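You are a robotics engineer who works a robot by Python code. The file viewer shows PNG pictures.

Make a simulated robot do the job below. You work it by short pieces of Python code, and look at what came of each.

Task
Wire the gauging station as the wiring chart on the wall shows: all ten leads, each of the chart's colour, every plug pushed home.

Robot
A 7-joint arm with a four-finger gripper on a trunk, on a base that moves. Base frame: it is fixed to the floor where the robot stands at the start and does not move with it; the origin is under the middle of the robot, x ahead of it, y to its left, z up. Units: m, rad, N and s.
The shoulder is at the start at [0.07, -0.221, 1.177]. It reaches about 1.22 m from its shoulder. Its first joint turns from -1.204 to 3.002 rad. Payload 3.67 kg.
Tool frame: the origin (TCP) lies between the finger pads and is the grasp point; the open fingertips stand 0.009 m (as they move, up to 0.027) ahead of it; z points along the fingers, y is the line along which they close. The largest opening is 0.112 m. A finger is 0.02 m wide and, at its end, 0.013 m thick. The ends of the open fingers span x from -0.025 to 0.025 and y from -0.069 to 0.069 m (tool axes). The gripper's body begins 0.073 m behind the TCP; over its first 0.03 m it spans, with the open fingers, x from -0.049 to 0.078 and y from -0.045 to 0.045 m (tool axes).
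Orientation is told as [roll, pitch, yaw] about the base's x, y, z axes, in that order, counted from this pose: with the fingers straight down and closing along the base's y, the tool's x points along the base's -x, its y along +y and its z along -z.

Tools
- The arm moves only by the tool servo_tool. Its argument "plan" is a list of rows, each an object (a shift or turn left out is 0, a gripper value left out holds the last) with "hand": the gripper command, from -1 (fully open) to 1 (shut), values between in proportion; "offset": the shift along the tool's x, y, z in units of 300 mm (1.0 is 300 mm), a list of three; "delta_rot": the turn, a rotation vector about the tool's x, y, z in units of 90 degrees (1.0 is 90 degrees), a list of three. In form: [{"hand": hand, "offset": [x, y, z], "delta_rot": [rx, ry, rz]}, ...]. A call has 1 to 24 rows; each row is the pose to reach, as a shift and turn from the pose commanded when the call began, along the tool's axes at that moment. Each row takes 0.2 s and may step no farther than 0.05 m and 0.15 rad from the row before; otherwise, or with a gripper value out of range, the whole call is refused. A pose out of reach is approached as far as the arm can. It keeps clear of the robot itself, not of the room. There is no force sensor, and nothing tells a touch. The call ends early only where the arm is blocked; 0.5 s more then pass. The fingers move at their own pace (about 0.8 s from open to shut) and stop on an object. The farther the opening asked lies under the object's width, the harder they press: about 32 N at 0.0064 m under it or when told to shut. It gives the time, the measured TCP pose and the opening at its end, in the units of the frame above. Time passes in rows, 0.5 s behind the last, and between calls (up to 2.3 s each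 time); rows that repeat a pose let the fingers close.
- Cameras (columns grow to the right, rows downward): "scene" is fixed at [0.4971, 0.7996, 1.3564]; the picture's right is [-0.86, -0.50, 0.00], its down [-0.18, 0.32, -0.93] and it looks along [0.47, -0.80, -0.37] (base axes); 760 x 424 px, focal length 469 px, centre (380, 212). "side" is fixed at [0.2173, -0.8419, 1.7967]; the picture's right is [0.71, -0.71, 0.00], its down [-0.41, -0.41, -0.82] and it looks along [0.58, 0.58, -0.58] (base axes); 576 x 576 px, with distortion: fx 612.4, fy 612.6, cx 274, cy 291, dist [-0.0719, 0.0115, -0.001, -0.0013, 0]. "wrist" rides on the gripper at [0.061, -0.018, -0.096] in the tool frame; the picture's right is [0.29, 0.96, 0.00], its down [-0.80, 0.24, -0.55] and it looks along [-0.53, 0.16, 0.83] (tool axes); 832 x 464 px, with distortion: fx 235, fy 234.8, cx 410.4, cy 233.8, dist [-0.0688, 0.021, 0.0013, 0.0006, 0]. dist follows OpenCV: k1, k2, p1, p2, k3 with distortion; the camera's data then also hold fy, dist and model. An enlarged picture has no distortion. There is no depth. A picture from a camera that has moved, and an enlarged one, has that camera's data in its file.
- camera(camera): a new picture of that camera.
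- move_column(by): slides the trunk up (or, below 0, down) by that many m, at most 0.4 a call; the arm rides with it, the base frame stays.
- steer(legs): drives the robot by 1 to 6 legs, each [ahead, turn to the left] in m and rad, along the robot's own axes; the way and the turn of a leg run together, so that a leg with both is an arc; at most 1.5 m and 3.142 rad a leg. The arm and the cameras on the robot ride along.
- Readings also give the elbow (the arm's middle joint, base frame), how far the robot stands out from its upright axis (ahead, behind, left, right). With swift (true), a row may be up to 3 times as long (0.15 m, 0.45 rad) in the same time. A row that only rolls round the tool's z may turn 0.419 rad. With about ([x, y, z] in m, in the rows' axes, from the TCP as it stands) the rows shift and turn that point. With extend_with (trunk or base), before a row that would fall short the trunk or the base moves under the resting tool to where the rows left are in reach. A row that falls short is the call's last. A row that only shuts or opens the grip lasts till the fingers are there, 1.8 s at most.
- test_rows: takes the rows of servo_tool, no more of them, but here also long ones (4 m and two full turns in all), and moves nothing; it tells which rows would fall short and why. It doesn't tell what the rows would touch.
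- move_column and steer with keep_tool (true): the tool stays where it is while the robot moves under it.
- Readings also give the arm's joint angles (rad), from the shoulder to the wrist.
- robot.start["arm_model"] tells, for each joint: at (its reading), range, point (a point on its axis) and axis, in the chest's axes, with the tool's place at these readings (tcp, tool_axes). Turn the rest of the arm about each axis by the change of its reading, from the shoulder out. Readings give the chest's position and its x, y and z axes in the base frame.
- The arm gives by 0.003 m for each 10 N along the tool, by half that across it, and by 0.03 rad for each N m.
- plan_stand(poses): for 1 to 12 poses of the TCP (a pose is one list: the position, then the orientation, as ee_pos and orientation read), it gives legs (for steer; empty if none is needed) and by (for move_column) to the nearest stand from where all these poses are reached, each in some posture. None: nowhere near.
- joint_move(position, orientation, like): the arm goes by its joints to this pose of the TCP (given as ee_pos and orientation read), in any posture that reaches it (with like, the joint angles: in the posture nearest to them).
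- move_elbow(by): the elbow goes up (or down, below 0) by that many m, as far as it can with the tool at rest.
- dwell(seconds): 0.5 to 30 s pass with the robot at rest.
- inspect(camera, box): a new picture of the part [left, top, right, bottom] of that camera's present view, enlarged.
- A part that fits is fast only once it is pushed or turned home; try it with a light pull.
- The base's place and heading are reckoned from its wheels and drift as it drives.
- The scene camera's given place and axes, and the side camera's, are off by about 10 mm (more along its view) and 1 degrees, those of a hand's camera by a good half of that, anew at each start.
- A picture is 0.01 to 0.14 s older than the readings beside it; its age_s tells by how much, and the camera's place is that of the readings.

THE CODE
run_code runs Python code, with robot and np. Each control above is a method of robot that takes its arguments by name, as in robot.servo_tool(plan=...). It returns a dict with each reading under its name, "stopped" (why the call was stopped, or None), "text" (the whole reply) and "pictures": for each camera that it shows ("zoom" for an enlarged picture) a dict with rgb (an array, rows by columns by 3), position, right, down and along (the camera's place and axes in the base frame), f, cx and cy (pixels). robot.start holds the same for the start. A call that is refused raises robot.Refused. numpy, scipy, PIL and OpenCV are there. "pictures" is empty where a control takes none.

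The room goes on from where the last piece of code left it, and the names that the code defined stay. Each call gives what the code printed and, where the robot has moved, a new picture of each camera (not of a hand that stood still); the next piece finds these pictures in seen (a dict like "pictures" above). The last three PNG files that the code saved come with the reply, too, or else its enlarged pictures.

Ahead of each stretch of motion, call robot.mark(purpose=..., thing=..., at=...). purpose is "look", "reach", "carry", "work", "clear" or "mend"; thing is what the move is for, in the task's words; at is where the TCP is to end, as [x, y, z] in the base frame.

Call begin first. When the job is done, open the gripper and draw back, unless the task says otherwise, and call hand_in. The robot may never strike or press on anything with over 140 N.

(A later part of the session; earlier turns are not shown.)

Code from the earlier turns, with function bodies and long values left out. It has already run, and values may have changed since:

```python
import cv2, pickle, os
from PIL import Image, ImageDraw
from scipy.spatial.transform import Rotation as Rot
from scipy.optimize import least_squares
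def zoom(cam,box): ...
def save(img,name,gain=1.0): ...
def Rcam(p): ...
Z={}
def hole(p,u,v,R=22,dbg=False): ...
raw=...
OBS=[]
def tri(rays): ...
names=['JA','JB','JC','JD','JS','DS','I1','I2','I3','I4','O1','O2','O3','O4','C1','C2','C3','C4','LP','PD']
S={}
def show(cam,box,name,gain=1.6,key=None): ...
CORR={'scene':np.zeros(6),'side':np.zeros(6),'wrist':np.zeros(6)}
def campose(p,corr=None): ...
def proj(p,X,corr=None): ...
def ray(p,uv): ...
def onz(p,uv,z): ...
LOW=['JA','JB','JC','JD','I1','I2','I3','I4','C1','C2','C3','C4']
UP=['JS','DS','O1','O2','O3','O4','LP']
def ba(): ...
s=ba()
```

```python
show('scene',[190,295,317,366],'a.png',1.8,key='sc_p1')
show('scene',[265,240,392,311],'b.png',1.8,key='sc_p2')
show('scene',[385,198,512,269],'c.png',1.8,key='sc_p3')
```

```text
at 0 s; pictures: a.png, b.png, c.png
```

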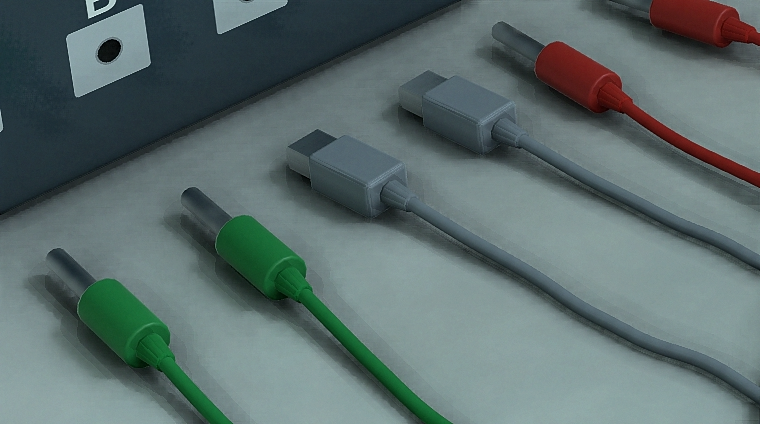

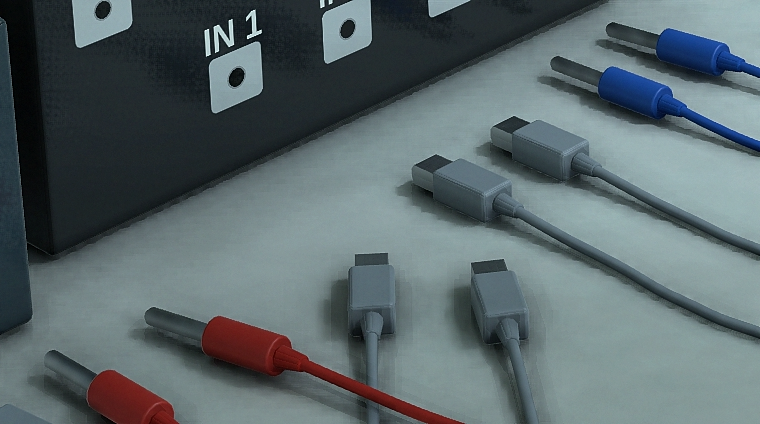

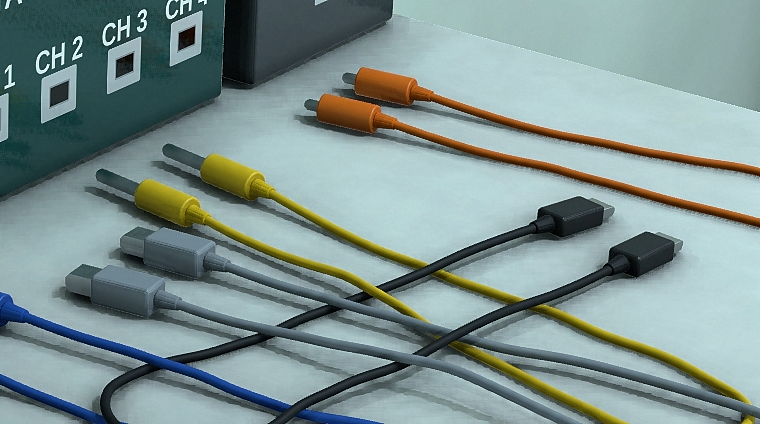

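```python
def T(*a):
    rs=[ray(Z[k] if isinstance(k,str) else k,uv) for k,uv in a]; X=tri(rs)
    return X,round(1000*max(np.linalg.norm(np.cross(X-o,d)) for o,d in rs),1)
P0={
'green1':[(('sc_p1',(53,254)),('sd_p1',(310,108))),(('sc_p1',(166,364)),('sd_p1',(182,145)))],
'green2':[(('sc_p1',(187,193)),('sd_p1',(346,149))),(('sc_p1',(304,295)),('sd_p1',(218,186)))],
'greyL1':[(('sc_p1',(301,152)),('sd_p1',(376,189))),(('sc_p1',(410,203)),('sd_p1',(289,223)))],
'greyL2':[(('sc_p1',(413,87)),('sd_p1',(424,229))),(('sc_p1',(523,139)),('sd_p1',(337,266)))],
'red1':[(('sc_p1',(496,29)),('sd_p1',(484,264))),(('sc_p1',(629,106)),('sd_p1',(352,308)))],
'red2':[(('sc_p2',(148,316)),('sd_p1',(527,310))),(('sc_p2',(304,364)),('sd_p1',(406,364)))],
'greyX1':[(('sc_p2',(371,263)),('sd_p1',(553,413))),(('sc_p2',(373,337)),('sd_p1',(438,402)))],
'greyX2':[(('sc_p2',(488,270)),('sd_p1',(513,469))),(('sc_p2',(512,342)),('sd_p1',(393,465)))],
'greyM1':[(('sc_p2',(425,170)),('sd_p2',(87,69))),(('sc_p2',(518,211)),('sd_p2',(-2,103)))],
'greyM2':[(('sc_p2',(503,130)),('sd_p2',(135,113))),(('sc_p2',(597,171)),('sd_p2',(47,149)))],
'blue1':[(('sc_p2',(553,63)),('sd_p2',(245,158))),(('sc_p2',(684,111)),('sd_p2',(128,210)))],
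'blue2':[(('sc_p2',(608,29)),('sd_p2',(307,201))),(('sc_p2',(742,66)),('sd_p2',(192,256)))],
'greyR1':[(('sc_p3',(75,280)),('sd_p2',(274,306))),(('sc_p3',(178,303)),('sd_p2',(192,356)))],
'greyR2':[(('sc_p3',(130,240)),('sd_p2',(348,360))),(('sc_p3',(229,265)),('sd_p2',(260,406)))],
'yellow1':[(('sc_p3',(98,175)),('sd_p2',(511,375))),(('sc_p3',(210,221)),('sd_p2',(373,422)))],
'yellow2':[(('sc_p3',(165,149)),('sd_p2',(568,438))),(('sc_p3',(274,194)),('sd_p2',(427,486)))],
'orange1':[(('sc_p3',(305,104)),('sd_p3',(487,208))),(('sc_p3',(396,125)),('sd_p3',(420,256)))],
'orange2':[(('sc_p3',(343,78)),('sd_p3',(558,258))),(('sc_p3',(432,96)),('sd_p3',(490,308)))],
'black1':[(('sc_p3',(609,209)),('sd_p3',(196,351))),(('sc_p3',(533,228)),('sd_p3',(154,273)))],
'black2':[(('sc_p3',(678,242)),('sd_p3',(106,370))),(('sc_p3',(608,268)),('sd_p3',(57,295)))],
}
PL={}
for n,(a,b) in P0.items():
    t,e1=T(*a); r_,e2=T(*b); d=t-r_
    PL[n]=(t,r_)
    print(n,t,r_,e1,e2,'len %.4f yaw %.1f pitch %.1f'%(np.linalg.norm(d),np.degrees(np.arctan2(d[1],d[0])),np.degrees(np.arcsin(d[2]/np.linalg.norm(d)))))
print('disp bottom right',T(('sc_disp',(643,266)),('sd_p2',(392,221))))
print('logger bottom left',T(('sc_disp',(686,246)),('sd_p2',(429,255))))
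print('logger bottom right',T(('sc_log',(430,295)),('sd_log',(325,399))))
print('logger top right',T(('sc_log',(438,69)),('sd_log',(357,195))))
print('jig bottom right',T(('sc_jig',(672,247)),('sd_jig',(315,486))))
print('jig top right',T(('sc_jig',(652,-40)),('sd_jig',(313,275))))
print('jig top left',T(('sc_jig',(20,200)),('sd_jig',(83,75))))
print('printer top left',T(('sc_log',(470,90)),('sd_log',(384,260))))
sc=dict(robot.start['pictures']['scene'],cam='scene'); sd=dict(robot.start['pictures']['side'],cam='side'); w0=dict(robot.start['pictures']['wrist'],cam='wrist')
print('disp top',T((sc,(265,165)),(sd,(262,203))),T((sc,(367,139)),(sd,(337,250))))
print('table corners',T((sc,(579,235)),(sd,(284,558))),T((sd,(87,281)),(sd,(87,281.01))) if 0 else onz(sd,(87,281),0.835))
```

```text
green1 [1.1165 0.3583 0.8553] [1.0517 0.3751 0.8546] 0.3 0.2 len 0.0670 yaw -14.6 pitch 0.6
green2 [1.1057 0.3178 0.8555] [1.0414 0.3343 0.855 ] 0.4 0.5 len 0.0664 yaw -14.4 pitch 0.4
greyL1 [1.0948 0.2831 0.8538] [1.0459 0.2869 0.8553] 0.0 0.2 len 0.0491 yaw -4.5 pitch -1.8
greyL2 [1.0884 0.2407 0.8552] [1.0395 0.2445 0.8553] 0.3 0.3 len 0.0491 yaw -4.4 pitch -0.2
red1 [1.0898 0.2007 0.8547] [1.0229 0.2139 0.8556] 0.3 0.4 len 0.0683 yaw -11.2 pitch -0.7
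red2 [1.0807 0.1615 0.8532] [1.0122 0.1637 0.8572] 0.0 0.2 len 0.0687 yaw -1.8 pitch -3.3
greyX1 [1.036  0.0951 0.8544] [1.0056 0.1351 0.8548] 0.5 0.2 len 0.0502 yaw -52.8 pitch -0.4
greyX2 [0.9978 0.0779 0.8542] [0.9632 0.1145 0.855 ] 0.4 0.0 len 0.0504 yaw -46.5 pitch -0.9
greyM1 [1.0594 0.0291 0.8545] [1.0104 0.0392 0.8553] 0.6 0.0 len 0.0500 yaw -11.7 pitch -0.9
greyM2 [ 1.0515 -0.0119  0.8551] [ 1.0029 -0.0024  0.855 ] 0.6 0.5 len 0.0496 yaw -11.0 pitch 0.1
blue1 [ 1.066  -0.0709  0.8547] [ 0.9989 -0.0606  0.8554] 0.1 0.3 len 0.0679 yaw -8.7 pitch -0.6
blue2 [ 1.0649 -0.1114  0.8536] [ 0.9968 -0.104   0.8567] 0.1 0.2 len 0.0686 yaw -6.2 pitch -2.6
greyR1 [ 1.     -0.151   0.8539] [ 0.9507 -0.1492  0.8555] 0.7 0.2 len 0.0494 yaw -2.1 pitch -1.9
greyR2 [ 0.9978 -0.1972  0.8543] [ 0.9482 -0.1918  0.8564] 0.4 0.2 len 0.0499 yaw -6.2 pitch -2.4
yellow1 [ 1.0419 -0.2521  0.8543] [ 0.976  -0.231   0.8553] 0.0 0.5 len 0.0691 yaw -17.8 pitch -0.8
yellow2 [ 1.0289 -0.2939  0.8549] [ 0.9639 -0.2717  0.8554] 0.0 0.4 len 0.0686 yaw -18.8 pitch -0.4
orange1 [ 0.9961 -0.3794  0.8546] [ 0.9485 -0.3766  0.8551] 0.1 0.4 len 0.0478 yaw -3.4 pitch -0.6
orange2 [ 0.9945 -0.4216  0.8545] [ 0.9466 -0.4185  0.8557] 0.1 0.1 len 0.0480 yaw -3.6 pitch -1.5
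black1 [ 0.833  -0.3407  0.8522] [ 0.8524 -0.2974  0.8546] 1.1 0.2 len 0.0475 yaw -114.1 pitch -3.0
black2 [ 0.7958 -0.3205  0.8528] [ 0.8113 -0.2753  0.8542] 1.1 0.0 len 0.0478 yaw -109.0 pitch -1.6
disp bottom right (array([ 1.0844, -0.1461,  0.8504]), np.float64(0.7))
logger bottom left (array([ 1.0789, -0.1733,  0.8504]), np.float64(0.5))
logger bottom right (array([ 1.0405, -0.3772,  0.8504]), np.float64(1.1))
logger top right (array([ 1.0399, -0.3767,  0.965 ]), np.float64(0.3))
jig bottom right (array([1.1153, 0.1817, 0.8515]), np.float64(0.3))
jig top right (array([1.1149, 0.179 , 0.9646]), np.float64(0.4))
jig top left (array([1.16  , 0.3923, 0.9636]), np.float64(0.5))
printer top left (array([ 1.032 , -0.3977,  0.95  ]), np.float64(0.5))
disp top (array([1.1353, 0.14  , 1.1038]), np.float64(6.1)) (array([ 1.0841, -0.1467,  1.111 ]), np.float64(0.6))
table corners (array([ 0.6172, -0.4618,  0.8469]), np.float64(2.9)) [0.8093 0.5095 0.835 ]
at 0 s; pictures: none, as the robot has not moved
```

```python
AM=robot.start['arm_model']; Q0=np.array(AM['at']); AP=np.array(AM['point']); AX=np.array(AM['axis']); AX/=np.linalg.norm(AX,axis=1)[:,None]; RNG=np.array(AM['range'])
TA=np.array(AM['tool_axes']).T; TP=np.array(AM['tcp'])
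def fk(q):
    R=np.eye(3);t=np.zeros(3);pts=[];axs=[]
    for i in range(7):
        pts.append(R@AP[i]+t);axs.append(R@AX[i])
        Ri=Rot.from_rotvec(AX[i]*(q[i]-Q0[i])).as_matrix()
        t=t+R@(AP[i]-Ri@AP[i]);R=R@Ri
    return R@TP+t,R@TA,np.array(pts),np.array(axs)
R0=np.diag([-1.,1,-1])
def o2R(o): return Rot.from_euler('xyz',o).as_matrix()@R0
def R2o(R): return Rot.from_matrix(R@R0.T).as_euler('xyz')
def Rg(psi,alpha=np.radians(20)):
    h=np.array([np.cos(psi),np.sin(psi),0]);z=np.array([0,0,1.])
    zt=np.cos(alpha)*h-np.sin(alpha)*z; xt=np.sin(alpha)*h+np.cos(alpha)*z
    return np.array([xt,np.cross(zt,xt),zt]).T
def ik(p,R,q,base,it=120,qn=None):
    Rb=Rot.from_euler('z',base[2]).as_matrix(); pc=Rb.T@(p-np.array([base[0],base[1],base[3]])); Rc=Rb.T@R
    q=np.array(q,float)
    for _ in range(it):
        t,Rt,pts,ax=fk(q); e=np.r_[pc-t,0.3*Rot.from_matrix(Rc@Rt.T).as_rotvec()]
        if np.linalg.norm(e)<1e-4: break
        J=np.r_[np.cross(ax,t-pts).T,0.3*ax.T]
        m=np.minimum(q-RNG[:,0],RNG[:,1]-q); W=np.diag(np.clip(m/0.4,0.05,1))
        dq=W@J.T@np.linalg.solve(J@W@J.T+1e-4*np.eye(6),e); dq*=min(1,0.3/np.abs(dq).max())
        q=np.clip(q+dq,RNG[:,0]+.01,RNG[:,1]-.01)
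    return q,np.linalg.norm(e),Rb@pts[3]+np.array([base[0],base[1],base[3]])
def facepsi(a,b):
    d=S[a]-S[b]; return np.arctan2(d[1],d[0])-np.pi/2
PSI={}
for n in names:
    PSI[n]=facepsi('JA','JD') if n[0]=='J' else facepsi('DS','O4') if n[0] in 'DIO' else facepsi('C1','C4')
print({n:round(np.degrees(PSI[n]),2) for n in ['JA','I1','C1']})
def hv(psi): return np.array([np.cos(psi),np.sin(psi),0])
poses={}
for n in ['JA','JD','I1','I4','O1','C1','C4','PD']: poses[n]=(S[n]-0.036*hv(PSI[n])+[0,0,0.028],Rg(PSI[n]))
for n in ['green1','red2','greyX1','greyX2','blue2','yellow2','orange2','black1','black2']:
    t,r_=PL[n];d=t-r_;psi=np.arctan2(d[1],d[0]); poses[n]=(r_+0.004*hv(psi)+[0,0,0.028],Rg(psi))
rng=np.random.default_rng(0)
base=(0.22,0.02,0.2,1.25)
for n in ['JA','I4','PD','greyX2','black1','black2']:
    out=[]
    for i in range(40):
        q,e,el=ik(*poses[n],rng.uniform(RNG[:,0],RNG[:,1]),base)
        if e<1e-3: out.append((el[2],q,el))
    out.sort(key=lambda a:a[0]); print(n,len(out))
    for o in out[::max(1,len(out)//9)]: print('  ',o[1].round(2),o[2].round(2))
print(robot.plan_stand(poses=[list(map(float,np.r_[p,R2o(R)])) for p,R in list(poses.values())[:12]]))
```

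```text
{'JA': np.float64(-11.88), 'I1': np.float64(-10.75), 'C1': np.float64(-10.74)}
JA 18
   [ 0.65 -0.3   2.56  1.2  -0.92  1.26  1.08] [0.61 0.05 0.88]
   [ 0.67 -0.27  2.51  1.2  -0.88  1.29  1.11] [0.62 0.04 0.88]
   [ 0.99 -0.03  1.91  1.2   2.83 -1.54 -1.67] [ 0.76 -0.05  0.98]
   [ 1.01 -0.02  1.89  1.2   2.85 -1.54 -1.65] [ 0.76 -0.05  0.98]
   [ 1.12  0.    1.72  1.2  -0.13  1.57  1.61] [ 0.79 -0.06  1.03]
   [ 1.14  0.01  1.68  1.2  -0.08  1.57  1.64] [ 0.79 -0.06  1.04]
   [ 1.39 -0.02  1.29  1.2  -2.85 -1.54 -1.24] [ 0.82 -0.04  1.15]
   [ 1.56 -0.09  1.01  1.2   0.56  1.46  2.09] [ 0.82 -0.    1.23]
   [ 1.83 -0.39  0.44  1.2   1.08  1.14  2.39] [0.75 0.12 1.34]
I4 24
   [ 0.37  0.63  2.55  2.03 -0.32  1.34  1.1 ] [ 0.57 -0.43  0.86]
   [ 0.38  0.64  2.54  2.03  2.82 -1.34 -2.03] [ 0.58 -0.43  0.86]
   [ 0.45  0.7   2.43  2.03  2.85 -1.37 -1.94] [ 0.6  -0.45  0.89]
   [ 0.45  0.7   2.43  2.03  2.85 -1.37 -1.94] [ 0.6  -0.45  0.89]
   [ 0.92  0.91  1.81  2.03 -0.13  1.46  1.61] [ 0.69 -0.51  1.05]
   [1.62 0.82 0.94 2.03 0.09 1.46 2.11] [ 0.77 -0.46  1.25]
   [1.78 0.72 0.73 2.03 0.16 1.44 2.27] [ 0.79 -0.42  1.31]
   [1.91 0.58 0.53 2.03 0.24 1.41 2.46] [ 0.81 -0.36  1.37]
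   [ 2.04 -0.39 -0.25  2.03  0.46  1.01 -2.77] [0.73 0.09 1.44]
   [ 2.04 -0.39 -0.25  2.03 -2.68 -1.01  0.37] [0.74 0.09 1.44]
   [ 2.03  0.3   0.26  2.03 -2.8  -1.31 -0.37] [ 0.81 -0.23  1.44]
   [ 2.05 -0.36 -0.22  2.03 -2.68 -1.02  0.34] [0.74 0.08 1.44]
PD 25
   [ 0.21 -0.06 -2.35  2.09  0.33  1.08 -0.48] [ 0.46 -0.15  0.75]
   [ 0.57 -0.31 -1.99  2.09 -2.85 -1.23  2.18] [ 0.59 -0.    0.83]
   [ 0.57 -0.31 -1.99  2.09 -2.85 -1.23  2.18] [ 0.59 -0.    0.83]
   [2.76 2.16 0.22 2.09 0.   0.82 1.09] [ 0.35 -0.62  0.97]
   [ 1.41 -0.31 -1.16  2.09  0.07  1.39 -1.84] [0.79 0.04 1.15]
   [ 0.55  1.58  2.01  2.09 -0.24  0.9   1.94] [ 0.46 -0.69  1.23]
   [ 0.    1.58  2.56  2.09 -0.25  0.9   1.95] [ 0.47 -0.69  1.24]
   [ 1.8  -0.04 -0.77  2.09 -0.09  1.39 -2.35] [ 0.84 -0.09  1.34]
   [ 1.89  0.07 -0.68  2.09 -0.14  1.37 -2.51] [ 0.83 -0.14  1.39]
   [ 1.99  0.2  -0.58  2.09 -0.19  1.34 -2.68] [ 0.82 -0.21  1.43]
   [ 2.13  0.45 -0.44  2.09 -0.26  1.27 -2.99] [ 0.78 -0.34  1.47]
   [ 2.26  0.7  -0.32  2.09 -0.31  1.19  2.99] [ 0.72 -0.46  1.47]
   [ 2.2   0.58 -0.38  2.09  2.85 -1.23 -0.  ] [ 0.75 -0.4   1.47]
greyX2 16
   [ 0.43 -0.02  2.45  1.68  2.1  -1.91 -1.93] [ 0.56 -0.1   0.79]
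   [ 0.49  0.05  2.36  1.68 -0.94  1.99  1.27] [ 0.59 -0.13  0.8 ]
   [ 0.5   0.06  2.34  1.68  2.21 -2.   -1.86] [ 0.6  -0.13  0.8 ]
   [ 0.5   0.06  2.34  1.68  2.21 -2.   -1.86] [ 0.6  -0.13  0.8 ]
   [ 0.5   0.06  2.34  1.68  2.21 -2.   -1.86] [ 0.6  -0.13  0.8 ]
   [ 0.5   0.06  2.34  1.68  2.21 -2.   -1.86] [ 0.6  -0.13  0.8 ]
   [ 1.61  0.13  0.92  1.68 -2.21 -2.   -0.51] [ 0.85 -0.12  1.25]
   [ 1.61  0.13  0.92  1.68 -2.21 -2.   -0.51] [ 0.85 -0.12  1.25]
   [ 1.62  0.13  0.91  1.68 -2.2  -1.99 -0.5 ] [ 0.85 -0.12  1.25]
   [ 1.64  0.11  0.87  1.68 -2.17 -1.96 -0.48] [ 0.85 -0.11  1.27]
   [ 1.88 -0.18  0.51  1.68 -1.8  -1.6  -0.32] [0.8  0.02 1.37]
   [ 1.98 -0.39  0.31  1.68  1.55  1.35  2.85] [0.73 0.11 1.41]
   [ 1.98 -0.39  0.31  1.68 -1.59 -1.35 -0.29] [0.73 0.11 1.41]
   [ 1.98 -0.39  0.31  1.68 -1.59 -1.35 -0.29] [0.73 0.11 1.41]
   [ 1.98 -0.39  0.31  1.68  1.55  1.35  2.85] [0.73 0.11 1.41]
   [ 1.98 -0.39  0.31  1.68  1.55  1.35  2.85] [0.73 0.11 1.41]
black1 12
   [ 1.77  0.71  0.66  1.82 -1.51 -2.    0.08] [ 0.79 -0.42  1.3 ]
   [ 1.77  0.71  0.66  1.82 -1.51 -2.    0.08] [ 0.79 -0.42  1.3 ]
   [ 1.83  0.64  0.55  1.82 -1.45 -1.91  0.07] [ 0.8  -0.39  1.33]
   [ 1.88  0.56  0.44  1.82 -1.38 -1.81  0.05] [ 0.81 -0.35  1.36]
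   [ 1.86 -0.39 -0.48  1.82 -0.42 -0.97 -0.58] [0.76 0.09 1.36]
   [ 1.86 -0.39 -0.48  1.82 -0.42 -0.97 -0.58] [0.76 0.09 1.36]
   [ 1.86 -0.39 -0.48  1.82  2.72  0.97  2.56] [0.76 0.09 1.36]
   [ 1.88 -0.36 -0.44  1.82  2.67  0.99  2.6 ] [0.77 0.08 1.37]
   [ 1.97 -0.05 -0.14  1.82  2.28  1.2   2.91] [ 0.81 -0.06  1.42]
   [ 1.99  0.07 -0.03  1.82 -0.98 -1.31 -0.15] [ 0.82 -0.12  1.43]
   [ 1.99  0.08 -0.03  1.82  2.15  1.31  2.99] [ 0.82 -0.13  1.43]
   [ 1.99  0.08 -0.03  1.82  2.15  1.31  2.99] [ 0.82 -0.13  1.43]
black2 11
   [ 1.76  0.7   0.66  1.94  1.61  2.   -2.99] [ 0.8  -0.41  1.3 ]
   [ 1.76  0.69  0.66  1.94  1.62  1.99 -2.99] [ 0.8  -0.41  1.3 ]
   [ 1.82  0.63  0.56  1.94  1.67  1.9  -2.99] [ 0.81 -0.38  1.33]
   [ 1.93 -0.39 -0.34  1.94 -0.6  -0.93 -0.4 ] [0.75 0.09 1.39]
   [ 1.93 -0.39 -0.34  1.94  2.54  0.93  2.74] [0.75 0.09 1.39]
   [ 1.93 -0.39 -0.34  1.94 -0.6  -0.93 -0.4 ] [0.75 0.09 1.39]
   [ 1.99 -0.12 -0.12  1.94  2.23  1.13  2.99] [ 0.8  -0.03  1.43]
   [ 1.99 -0.12 -0.12  1.94  2.23  1.13  2.99] [ 0.8  -0.03  1.43]
   [ 1.99 -0.12 -0.12  1.94  2.23  1.13  2.99] [ 0.8  -0.03  1.43]
   [ 1.99 -0.12 -0.11  1.94  2.23  1.13  2.99] [ 0.8  -0.03  1.43]
   [ 2.    0.1   0.06  1.94 -1.11 -1.33 -0.01] [ 0.82 -0.14  1.43]
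{'stopped': None, 'text': 'legs: [[0.0, 0.588], [0.2704, 0.0], [0.0, -0.588]]\nby: 0.0', 'legs': [[0.0, 0.588], [0.2704, 0.0], [0.0, -0.588]], 'by': 0.0, 'pictures': {}}
at 0 s; pictures: scene, wrist, side
```

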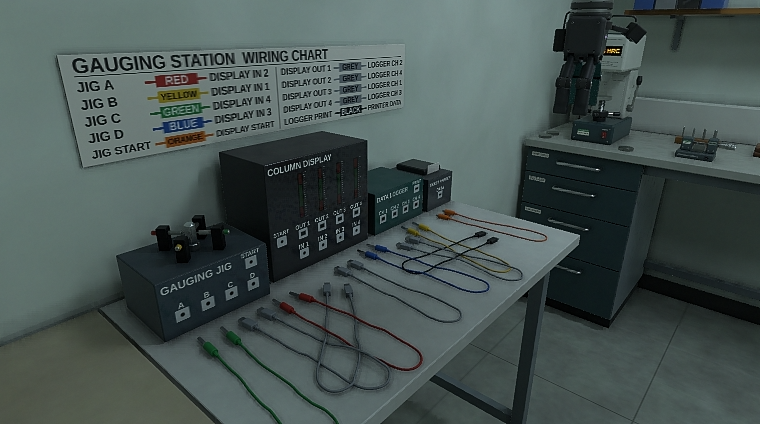

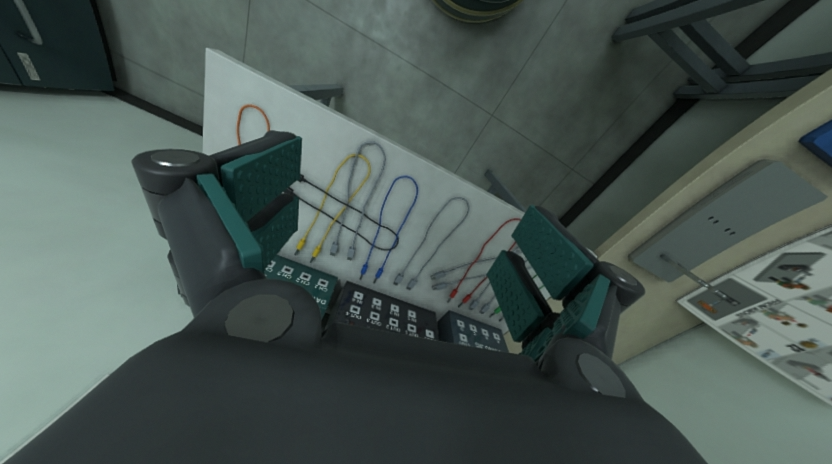

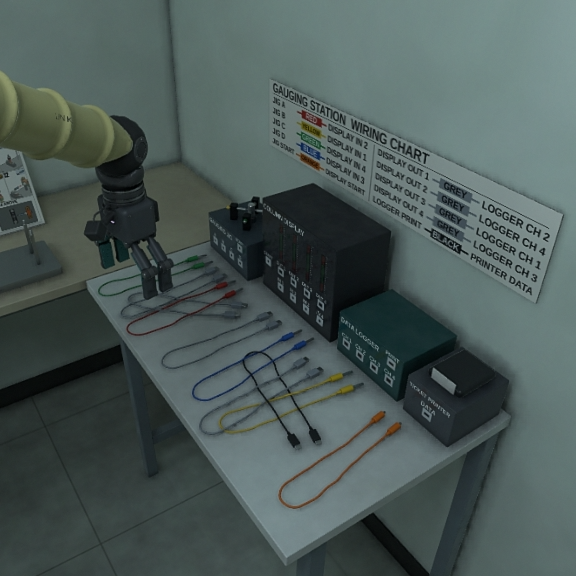

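```python
def family(p,R,q,base,n=60,step=0.08):
    q,e,el=ik(p,R,q,base)
    if e>1e-3: return []
    out=[(q,el)]
    for sg in (1,-1):
        qq=q.copy(); prev=None
        for i in range(n):
            t,Rt,pts,ax=fk(qq); J=np.r_[np.cross(ax,t-pts).T,0.3*ax.T]; nv=np.linalg.svd(J)[2][-1]
            nv=nv*(sg*np.sign(nv[2]) if prev is None else np.sign(nv@prev)); prev=nv
            q2=qq+step*nv
            if (q2<RNG[:,0]+.02).any() or (q2>RNG[:,1]-.02).any(): break
            qq,e,el=ik(p,R,q2,base,it=10); out.append((qq,el))
    return out
def marg(q): return np.minimum(q-RNG[:,0],RNG[:,1]-q).min()
def arc(a,t): return (a*np.sin(t)/t,a*(1-np.cos(t))/t,t)
for leg in [(0.05,0.7),(0.12,0.6),(0.2,0.4)]:
    base=arc(*leg)+(1.177,); print('base',np.round(base,3))
    for n in ['JA','green1','JD','greyX1','I1','I4','C4','PD','orange2']:
        f=[a for a in family(*poses[n],[1.5,0.8,1.0,1.6,0,1.2,2.0],base) if a[1][2]>1.08]
        if not f: print('  ',n,'none'); continue
        q,el=max(f,key=lambda a:marg(a[0])); print('  ',n,q.round(2),el.round(2),round(marg(q),2),'elbow z',round(min(a[1][2] for a in f),2),round(max(a[1][2] for a in f),2))
```

```text
base [0.046 0.017 0.7   1.177]
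   JA [1.82 0.41 0.61 1.21 0.81 1.21 2.16] [0.73 0.06 1.27] 0.8 elbow z 1.08 1.33
   green1 [1.83 0.34 0.55 1.3  0.88 1.29 2.29] [0.71 0.09 1.27] 0.71 elbow z 1.08 1.32
   JD [1.96 0.63 0.52 1.55 0.65 1.27 2.28] [ 0.74 -0.07  1.31] 0.72 elbow z 1.09 1.39
   greyX1 [1.95 0.44 0.34 1.48 1.32 1.58 2.57] [0.73 0.02 1.32] 0.43 elbow z 1.17 1.36
   I1 [2.09 0.93 0.43 1.75 0.42 1.24 2.25] [ 0.73 -0.23  1.31] 0.75 elbow z 1.08 1.42
   I4 [2.35 1.36 0.3  1.91 0.18 1.21 2.02] [ 0.65 -0.43  1.23] 0.6 elbow z 1.11 1.44
   C4 [1.93 1.99 0.97 1.95 0.06 0.89 1.54] [ 0.43 -0.59  1.09] 0.56 elbow z 1.09 1.44
   PD [ 0.85  2.01  1.58  1.89 -0.2   0.71  2.26] [ 0.45 -0.57  1.3 ] 0.55 elbow z 1.09 1.43
   orange2 [ 0.79  2.01  1.53  1.95 -0.43  0.72  2.44] [ 0.45 -0.57  1.31] 0.56 elbow z 1.09 1.4
base [0.113 0.035 0.6   1.177]
   JA [1.86 0.3  0.62 1.36 0.82 1.28 2.24] [0.78 0.06 1.29] 0.71 elbow z 1.08 1.36
   green1 [1.86 0.22 0.56 1.43 0.9  1.36 2.37] [0.76 0.1  1.3 ] 0.62 elbow z 1.08 1.35
   JD [1.96 0.55 0.57 1.69 0.64 1.36 2.33] [ 0.79 -0.07  1.32] 0.64 elbow z 1.09 1.42
   greyX1 [1.96 0.36 0.41 1.61 1.32 1.64 2.66] [0.78 0.02 1.33] 0.34 elbow z 1.21 1.38
   I1 [2.1  0.81 0.42 1.88 0.44 1.32 2.34] [ 0.78 -0.22  1.33] 0.63 elbow z 1.09 1.44
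   I4 [2.39 1.   0.04 2.04 0.23 1.23 2.4 ] [ 0.72 -0.35  1.36] 0.47 elbow z 1.08 1.46
   C4 [1.99 1.99 0.9  2.07 0.03 0.93 1.51] [ 0.44 -0.6   1.08] 0.44 elbow z 1.08 1.46
   PD [ 0.51  2.03  1.8   2.   -0.3   0.79  2.45] [ 0.49 -0.56  1.35] 0.51 elbow z 1.09 1.44
   orange2 [ 1.57  2.1   1.1   2.06 -0.21  0.62  1.8 ] [ 0.36 -0.62  1.16] 0.46 elbow z 1.08 1.42
base [0.195 0.039 0.4   1.177]
   JA [1.78 0.15 0.86 1.42 0.71 1.45 2.18] [0.84 0.01 1.26] 0.55 elbow z 1.09 1.37
   green1 [1.78 0.08 0.8  1.47 0.79 1.54 2.31] [0.82 0.05 1.26] 0.47 elbow z 1.09 1.36
   JD [1.96 0.28 0.63 1.75 0.71 1.42 2.41] [ 0.83 -0.06  1.34] 0.59 elbow z 1.09 1.43
   greyX1 [1.95 0.14 0.53 1.67 1.37 1.7  2.73] [0.82 0.01 1.34] 0.28 elbow z 1.24 1.39
   I1 [2.04 0.55 0.52 1.97 0.49 1.4  2.42] [ 0.83 -0.21  1.35] 0.55 elbow z 1.09 1.45
   I4 [2.25 0.64 0.13 2.15 0.3  1.3  2.62] [ 0.79 -0.29  1.41] 0.37 elbow z 1.09 1.46
   C4 [ 2.19  1.84  0.64  2.2  -0.01  1.02  1.56] [ 0.47 -0.63  1.09] 0.31 elbow z 1.09 1.3
   PD [ 0.14  2.    2.18  2.14 -0.31  0.89  2.45] [ 0.53 -0.59  1.37] 0.38 elbow z 1.08 1.46
   orange2 [ 1.88  2.05  0.88  2.18 -0.11  0.67  1.54] [ 0.35 -0.65  1.09] 0.33 elbow z 1.09 1.43
at 0 s; pictures: none, as the robot has not moved
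```

```python
ST={}
def upd(r):
    ST.update({k:v for k,v in r.items() if k not in('pictures','text')})
    ST['p']=np.array(r['ee_pos']); ST['R']=o2R(r['orientation'])
    print('t',r['time'],'p',r['ee_pos'],'o',r['orientation'],'w',r['width'],'q',r['joint angles'],'el',r['elbow'],'stopped',r['stopped'])
    return r
robot.mark(purpose='reach',thing='blue lead',at=[0.63,-0.093,1.239])
r=upd(robot.steer(legs=[[0.05,0.7]],keep_tool=True)); print(r['text'])
```

```text
t 6.7 p [0.6327, -0.0865, 1.2401] o [-0.002, 0.0, 0.017] w 0.112 q [2.965, 1.367, 0.761, 2.239, -1.033, -1.876, 1.415] el [0.5379, -0.5274, 1.2998] stopped None
time: 6.7
ee_pos: [0.6327, -0.0865, 1.2401]
orientation: [-0.002, 0.0, 0.017]
width: 0.112
joint angles: [2.965, 1.367, 0.761, 2.239, -1.033, -1.876, 1.415]
elbow: [0.5379, -0.5274, 1.2998]
trunk travel left (down, up): [-0.625, 0.215]
robot x, y, heading: [0.0372, 0.0097, 0.583]
stands out: [0.504, 0.28, 0.3, 0.816]
chest position: [0.0394, 0.0103, 1.1774]
chest axes: [[0.8348, 0.5505, 0.0], [-0.5505, 0.8348, 0.0008], [0.0005, -0.0007, 1.0]]
cut short: leg 1
at 7 s; pictures: scene, wrist, side
```

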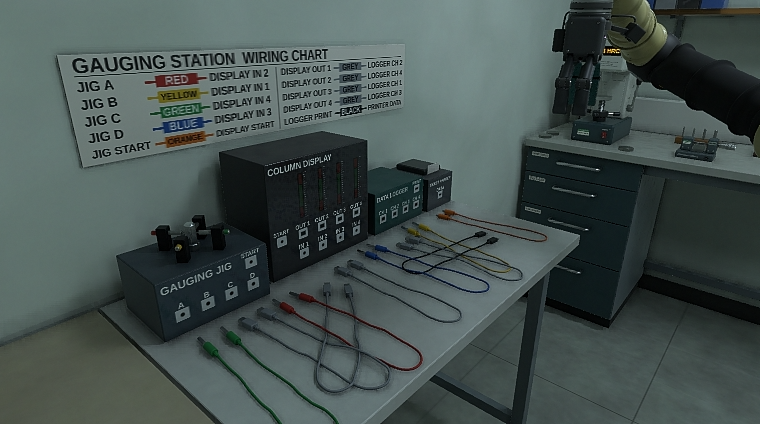

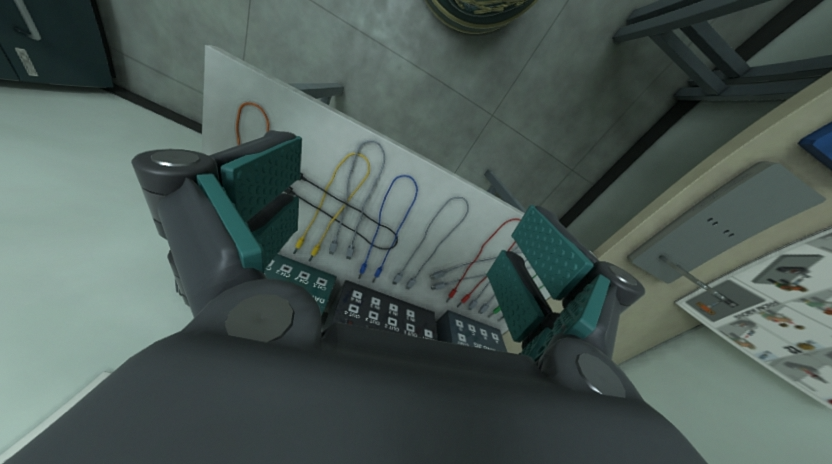

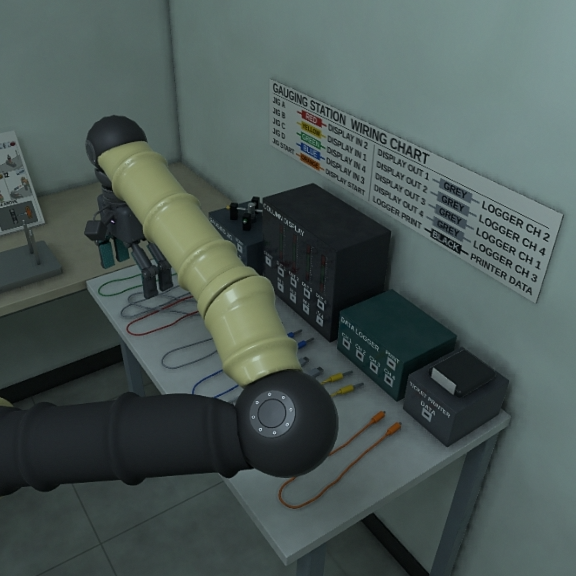

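```python
VIEW={'w0_a':0,'w0_b':0}; NV=[0]; VOFF={}
def camnow(cam):
    p=robot.camera(camera=cam)['pictures'][cam]; p['cam']=cam; return p
def zoom_at(full,X,half,cam=None):
    "enlarge round world point X; half = half width in px of the full picture"
    H,W=full['rgb'].shape[:2]; u,v=proj(full,np.array(X)); hh=half*H/W
    u=np.clip(u,half,W-half); v=np.clip(v,hh,H-hh)
    return zoom(full['cam'],[round(u-half),round(v-hh),round(u+half),round(v+hh)])
def find_hole(p,n,tol=14):
    uv=proj(p,S[n]); H,W=p['rgb'].shape[:2]
    o,R=campose(p); dist=(S[n]-o)@R[:,2]
    if dist<0.05: return None
    R_=int(max(10,p['f']*0.011/dist))
    if not(R_*0.7<uv[0]<W-R_*0.7 and R_*0.7<uv[1]<H-R_*0.7): return None
    # expected area
    e=np.array([-np.sin(PSI[n]),np.cos(PSI[n]),0]); a=proj(p,S[n]+0.001*e)-uv; b=proj(p,S[n]+[0,0,0.001])-uv; mm2=abs(a[0]*b[1]-a[1]*b[0])
    exp={'J':62,'I':62,'D':50,'O':170,'C':170,'L':110,'P':110}[n[0]]*mm2
    g=p['rgb'].astype(float).mean(2); best=None
    for du in np.linspace(-tol,tol,7):
        for dv in np.linspace(-tol,tol,7):
            u,v=uv[0]+du,uv[1]+dv
            if not(3<u<W-3 and 3<v<H-3): continue
            h=hole(p,u,v,R=R_)
            if h is not None and 0.55*exp<h[1]<1.6*exp:
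                sc_=np.linalg.norm(h[0]-uv)
                if best is None or sc_<best[0]: best=(sc_,h[0])
    if best is None: return None
    h=hole(p,*best[1],R=R_)
    return None if h is None else (h[0],h[1]/mm2)
def addview(socks,tol=14,half=70,verbose=True):
    full=camnow('wrist'); NV[0]+=1; todo=list(socks); got={}
    H,W=full['rgb'].shape[:2]; o,R=campose(full)
    while todo:
        n=todo[0]; uv=proj(full,S[n])
        if (S[n]-o)@R[:,2]<0.05 or not(10<uv[0]<W-10 and 10<uv[1]<H-10): todo.pop(0); continue
        p=zoom_at(full,S[n],half); key='w%d_%s'%(NV[0],n); Z[key]=p; VIEW[key]=NV[0]
        for m in list(todo):
            h=find_hole(p,m,tol)
            if h is not None: OBS.append((key,m,h[0])); got[m]=((h[0]-proj(p,S[m])).round(1).tolist(),round(h[1])); todo.remove(m)
        if n in todo: todo.remove(n)
    if verbose: print('view',NV[0],got)
    return full
def ba(verbose=True):
    cams=['scene','side','wrist']; vs=sorted({VIEW[k] for k,_,_ in OBS if k in VIEW}); N=len(names)
    def unpack(x): return {c:x[6*i:6*i+6] for i,c in enumerate(cams)},{n:x[18+3*i:21+3*i] for i,n in enumerate(names)},{v:x[18+3*N+6*i:24+3*N+6*i] for i,v in enumerate(vs)}
    keys=sorted({k for k,_,_ in OBS}); grp={k:([n for kk,n,_ in OBS if kk==k],np.array([uv for kk,_,uv in OBS if kk==k])) for k in keys}
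    def perr(c,P,V,k):
        ns,uv=grp[k]; X=np.array([P[n] for n in ns])
        if k in VIEW:
            d=V[VIEW[k]]; o=np.array(Z[k]['position']); X=(X-o-d[:3])@Rot.from_rotvec(d[3:]).as_matrix()+o
        return proj(Z[k],X,c)-uv
    def res(x):
        c,P,V=unpack(x); r=[]
        for k in keys: r+=list((perr(c,P,V,k)/(0.7 if k in VIEW and VIEW[k]>1 else 0.3)).ravel())
        for cam in cams:
            s=0.55 if cam=='wrist' else 1.3
            r+=list(c[cam][:3]/(np.array([.006,.006,.012])*s))+list(c[cam][3:]/(0.011*s))
        for v in vs: r+=list(V[v]/(np.array([.01,.01,.0006,.002,.002,.02]) if v==0 else np.array([.0006]*3+[.002]*3)))
        for G in (LOW,UP):
            m=np.mean([P[n][2] for n in G]); r+=[(P[n][2]-m)/0.0001 for n in G]
        for a,b in [('I1','O1'),('I2','O2'),('I3','O3'),('I4','O4'),('JD','JS'),('C4','LP')]: r+=list((P[a]-P[b])[:2]/0.0002)
        return np.array(r)
    x0=np.r_[np.concatenate([CORR[c] for c in cams]),np.concatenate([S[n] for n in names]),np.concatenate([VOFF.get(v,np.zeros(6)) for v in vs])]
    s=least_squares(res,x0,x_scale=0.01,loss='soft_l1'); c,P,V=unpack(s.x)
    CORR.update(c); S.update(P); VOFF.update(V)
    for n in names: PSI[n]=facepsi('JA','JD') if n[0]=='J' else facepsi('DS','O4') if n[0] in 'DIO' else facepsi('C1','C4')
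    if verbose:
        print('cost',s.cost,CORR)
        for v in vs: print(' view',v,(V[v]*1000).round(1))
        for k in keys:
            e=perr(c,P,V,k)
            for n,ee in zip(grp[k][0],e):
                if np.abs(ee).max()>1.5: print('  big',k,n,ee.round(1))
        print({n:S[n].round(4).tolist() for n in ['JA','JD','I1','I4','O4','C1','C4','PD']}, 'pitch',np.linalg.norm(S['JA']-S['JD'])/3,np.linalg.norm(S['I1']-S['I4'])/3,S['O1'][2]-S['I1'][2], np.degrees([PSI['JA'],PSI['I1'],PSI['C1']]))
addview(['I2','I4','JC','C2','C1','I1','I3','O1','O2','O3','O4','JA','JB','JD','JS','C3'],tol=14,half=70)
ba()
def retri():
    for n,(a,b) in P0.items(): PL[n]=(T(*a)[0],T(*b)[0])
retri(); print(PL['blue1'])
BASE=(0.0394,0.0103,0.583,1.1774)
for n in ['JA','green1','JD','greyX1','I1','I4','blue2','C4','PD','orange2']:
    f=[a for a in family(*poses[n],[1.5,0.8,1.0,1.6,0,1.2,2.0],BASE) if a[1][2]>1.08]
    q,el=max(f,key=lambda a:marg(a[0])); print('  ',n,q.round(2),el.round(2),round(marg(q),2))
save(np.zeros((8,8,3)),'a.png')
```

```text
view 1 {'I2': ([21.0, 6.5], 54), 'I4': ([21.3, 8.2], 55), 'I1': ([21.2, 5.7], 55), 'I3': ([21.1, 7.4], 55), 'O1': ([22.1, 5.8], 138), 'O2': ([22.4, 6.9], 139), 'O3': ([22.4, 7.7], 138), 'JD': ([21.6, 3.5], 56)}
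cost 5.7990370253120975 {'scene': array([-0.0019, -0.0054,  0.0104,  0.0004, -0.0009, -0.0068]), 'side': array([-0.0003,  0.0041, -0.0103, -0.0047, -0.0117, -0.0142]), 'wrist': array([ 0.0009, -0.    ,  0.0014,  0.0038, -0.0069, -0.0029])}
 view 0 [ 0.8  4.7  0.2 -0.1 -0.6 11.5]
 view 1 [-0.   0.  -0.2 -0.6  0.8 -0.1]
{'JA': [1.15, 0.364, 0.891], 'JD': [1.121, 0.2235, 0.891], 'I1': [1.1214, 0.0664, 0.891], 'I4': [1.0909, -0.0982, 0.891], 'O4': [1.0909, -0.0982, 0.9388], 'C1': [1.0724, -0.1982, 0.891], 'C4': [1.0463, -0.3394, 0.891], 'PD': [1.0224, -0.4539, 0.891]} pitch 0.04782621315332857 0.055818108259485764 0.04784115092760033 [-11.6243 -10.49   -10.4753]
(array([ 1.0669, -0.0648,  0.8556]), array([ 0.9997, -0.0549,  0.8563]))
   JA [1.64 0.35 0.97 1.06 0.62 1.27 1.96] [0.72 0.01 1.19] 0.74
   green1 [1.7  0.26 0.78 1.16 0.76 1.34 2.14] [0.7  0.05 1.22] 0.67
   JD [1.89 0.48 0.61 1.45 0.68 1.24 2.23] [ 0.72 -0.07  1.3 ] 0.77
   greyX1 [1.92 0.23 0.31 1.37 1.42 1.5  2.52] [0.69 0.04 1.32] 0.48
   I1 [1.97 0.79 0.58 1.66 0.45 1.22 2.21] [ 0.72 -0.23  1.3 ] 0.79
   I4 [2.23 0.97 0.23 1.85 0.29 1.14 2.32] [ 0.67 -0.35  1.34] 0.66
   blue2 [2.26 0.96 0.11 1.97 0.15 1.17 2.44] [ 0.67 -0.35  1.34] 0.55
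   C4 [2.21 1.83 0.69 1.92 0.07 0.93 1.54] [ 0.44 -0.6   1.09] 0.59
   PD [1.69 1.91 1.12 1.87 0.04 0.72 1.65] [ 0.38 -0.63  1.14] 0.64
   orange2 [ 1.86  1.99  0.95  1.94 -0.05  0.63  1.59] [ 0.35 -0.64  1.11] 0.58
at 7 s; pictures: a.png
```

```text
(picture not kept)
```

```python
ZT=0.8487; TZ=0.0265; AL=np.radians(20); UZ=np.array([0,0,1.])
CT=np.array([-0.025,0,TZ])          # lower finger's lower tip corner, tool frame
KIND={'jack':dict(pin=0.029,body=0.029,h=0.007,w=0.014),'grey':dict(pin=0.012,body=0.028,h=0.007,w=0.016),'orange':dict(pin=0.009,body=0.029,h=0.007,w=0.014),'black':dict(pin=0.009,body=0.028,h=0.006,w=0.015)}
def grasp_pose(sh,psi,ahead=0.020,clear=0.0015):
    R=Rg(psi,AL); C=np.array([sh[0],sh[1],ZT+clear])-ahead*hv(psi); return C-R@CT,R
t,r_=PL['blue1']; psi=np.arctan2(*(t-r_)[[1,0]]); sh=t-0.029*hv(psi)
pg,Rgp=grasp_pose(sh,psi); ph=pg+0.10*UZ-0.06*hv(psi)
qh,e,el=ik(ph,Rgp,[2.2,0.95,0.25,1.9,0.2,1.1,2.35],BASE); print(pg,ph,qh,e,el)
q0=np.array(ST['joint angles']); Rb=Rot.from_euler('z',BASE[2]).as_matrix()
for s_ in np.linspace(0,1,8):
    t_,R_,pts,_=fk(q0+s_*(qh-q0)); print((Rb@t_+[BASE[0],BASE[1],BASE[3]]).round(3),(Rb@pts[3]+[BASE[0],BASE[1],BASE[3]]).round(2))
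robot.mark(purpose='reach',thing='blue lead',at=pg.tolist())
try: r=upd(robot.joint_move(position=ph.tolist(),orientation=R2o(Rgp).tolist(),like=qh.tolist())); print(r['text'])
except robot.Refused as ex: print('refused',ex)
```

```text
[ 1.0022 -0.0552  0.8828] [ 0.9429 -0.0464  0.9828] [2.4079 0.9682 0.2127 2.1424 0.3497 1.3294 2.2707] 1.30168547120721e-07 [ 0.6433 -0.3643  1.3774]
[ 0.632 -0.086  1.241] [ 0.54 -0.53  1.3 ]
[0.616 0.021 1.212] [ 0.55 -0.51  1.32]
[0.622 0.115 1.207] [ 0.56 -0.49  1.34]
[0.673 0.182 1.204] [ 0.58 -0.47  1.35]
[0.762 0.206 1.175] [ 0.59 -0.45  1.37]
[0.859 0.172 1.115] [ 0.61 -0.42  1.37]
[0.927 0.081 1.04 ] [ 0.63 -0.39  1.38]
[ 0.943 -0.046  0.983] [ 0.64 -0.36  1.38]
t 13.2 p [0.9431, -0.0473, 0.9823] o [-0.003, 1.218, 2.996] w 0.112 q [2.409, 0.986, 0.223, 2.145, 0.344, 1.33, 2.251] el [0.6418, -0.3682, 1.3726] stopped None
time: 13.2
ee_pos: [0.9431, -0.0473, 0.9823]
orientation: [-0.003, 1.218, 2.996]
width: 0.112
joint angles: [2.409, 0.986, 0.223, 2.145, 0.344, 1.33, 2.251]
elbow: [0.6418, -0.3682, 1.3726]
trunk travel left (down, up): [-0.625, 0.215]
robot x, y, heading: [0.0372, 0.0097, 0.583]
stands out: [0.781, 0.28, 0.3, 0.751]
chest position: [0.0395, 0.0106, 1.1778]
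chest axes: [[0.8349, 0.5503, -0.0003], [-0.5503, 0.8349, 0.0007], [0.0006, -0.0004, 1.0]]
at 13 s; pictures: scene, wrist, side
```

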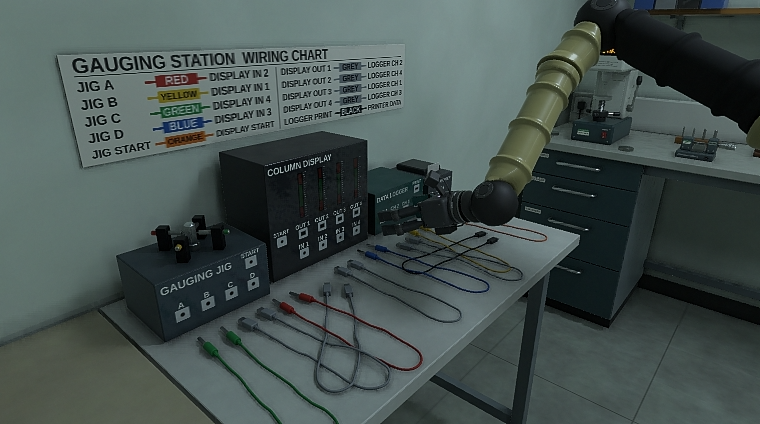

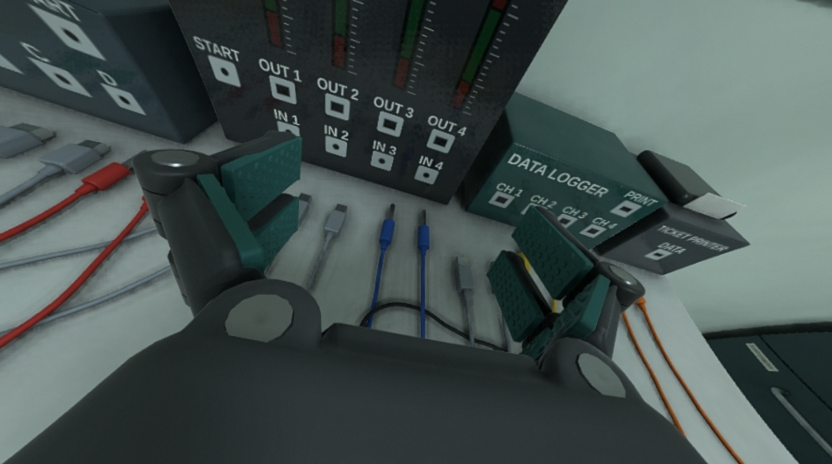

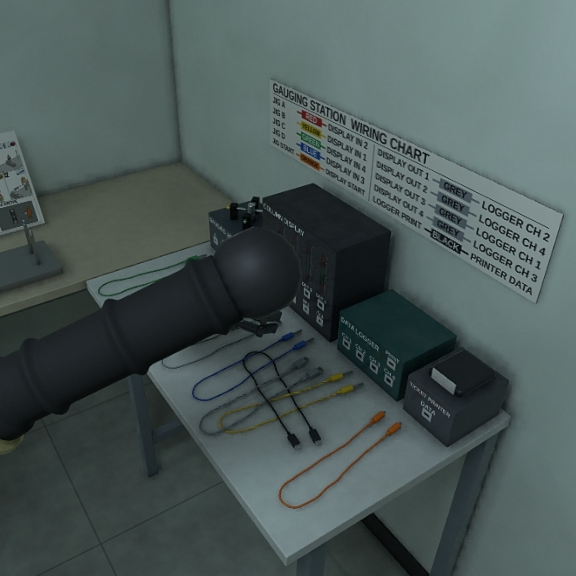

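```python
full=addview(['I2','I4','O1','O2','O3','O4','I3','DS','JD','JC','JS','C1','C4','LP','PD'],tol=30,half=70)
ba(); retri(); print(PL['blue1'])
p=zoom_at(full,(S['I3']+S['O4'])/2,70); save(p['rgb'],'a.png',1.5)
p=zoom_at(full,(PL['blue1'][0]+PL['greyM2'][1])/2,75); save(p['rgb'],'b.png',1.5); Z['w2_pl']=p
for n in ['blue1','blue2','greyM2']: print(n,proj(p,np.array(PL[n])))
p=zoom_at(sc,ST['p']+[-0.05,0,0],85); save(p['rgb'],'c.png',2.2)
```

```text
view 2 {'I2': ([-10.6, -35.3], 53), 'O3': ([-12.3, -40.3], 150), 'I3': ([-10.6, -34.5], 58), 'I4': ([-11.1, -34.9], 59), 'O1': ([-11.6, -41.0], 138), 'O2': ([-11.4, -38.2], 137), 'DS': ([-10.5, -41.3], 46), 'O4': ([-13.0, -39.6], 149), 'JD': ([-9.1, -40.8], 54), 'JC': ([-10.6, -43.0], 58), 'JS': ([-10.9, -47.2], 47), 'C1': ([-11.8, -33.7], 146), 'LP': ([-13.7, -34.9], 93), 'PD': ([-12.7, -29.7], 90)}
cost 9.79374388493364 {'scene': array([-0.0052, -0.007 ,  0.0085, -0.0003, -0.0018, -0.0075]), 'side': array([ 0.0015,  0.0005, -0.0102, -0.0052, -0.0119, -0.0143]), 'wrist': array([ 0.0015,  0.0041,  0.0021,  0.0049, -0.0067, -0.0031])}
 view 0 [ 0.9  4.4  0.2  0.1 -0.6 11.6]
 view 1 [ 0.   0.  -0.2 -0.7  0.7 -0.4]
 view 2 [-0.  -0.  -0.  -0.2 -0.1  0.2]
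{'JA': [1.1539, 0.3665, 0.8914], 'JD': [1.125, 0.2257, 0.8914], 'I1': [1.1254, 0.0684, 0.8914], 'I4': [1.095, -0.0965, 0.8914], 'O4': [1.095, -0.0965, 0.9394], 'C1': [1.0765, -0.1966, 0.8914], 'C4': [1.0504, -0.3381, 0.8914], 'PD': [1.0266, -0.4528, 0.8914]} pitch 0.04792869106621669 0.055910682607411825 0.04798746430001055 [-11.591  -10.4595 -10.4326]
(array([ 1.0708, -0.0631,  0.856 ]), array([ 1.0035, -0.0532,  0.8568]))
blue1 [[583.7953 145.4057]
 [531.0378 389.4524]]
blue2 [[750.0424 177.9208]
 [743.1333 418.0985]]
greyM2 [[311.2207 152.883 ]
 [225.4163 339.6911]]
at 13 s; pictures: a.png, b.png, c.png
```

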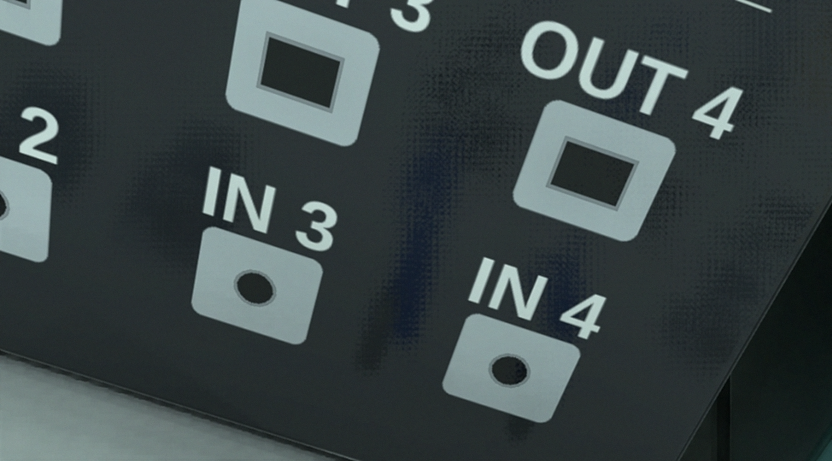

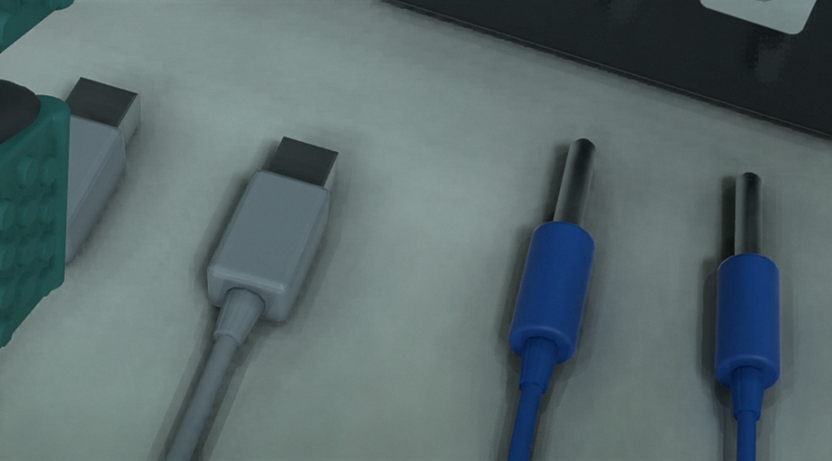

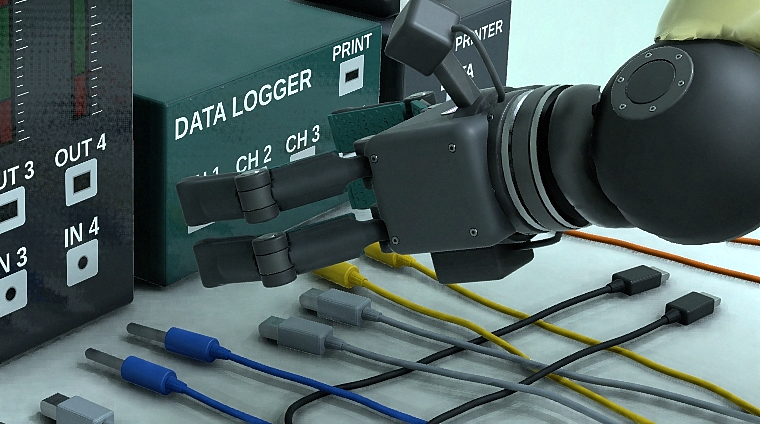

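```python
def draw(p,name,segs=(),pts=(),gain=1.6,col=(255,0,255)):
    im=Image.fromarray(np.clip(p['rgb']*float(gain),0,255).astype(np.uint8)); d=ImageDraw.Draw(im)
    for s_ in segs:
        uv=proj(p,np.array(s_))-0.5; d.line([tuple(a) for a in uv],fill=col,width=1)
    for X in pts:
        u,v=proj(p,np.array(X))-0.5; d.line([(u-6,v),(u+6,v)],fill=(255,255,0)); d.line([(u,v-6),(u,v+6)],fill=(255,255,0))
    if name: im.save(name)
    return im
def pads(w,tz,p=None,R=None,L=0.04):
    p=ST['p'] if p is None else p; R=ST['R'] if R is None else R; out=[]
    for sy in(-1,1):
        for a,b in((-.025,-.005),(.005,.025)):
            out.append([p+R@np.array(c) for c in[(a,sy*w/2,tz-L),(a,sy*w/2,tz),(b,sy*w/2,tz),(b,sy*w/2,tz-L)]])
    return out
Z['f_l']=p=zoom('wrist',[170,120,420,260]); draw(p,'a.png',pads(0.112,0.009),gain=2)
Z['f_r']=p=zoom('wrist',[410,195,680,345]); draw(p,'b.png',pads(0.112,0.009),gain=2)
Z['f_s']=p=zoom_at(sc,ST['p'],63); draw(p,'c.png',pads(0.112,0.009),gain=2.5)
```

```text
at 13 s; pictures: a.png, b.png, c.png
```

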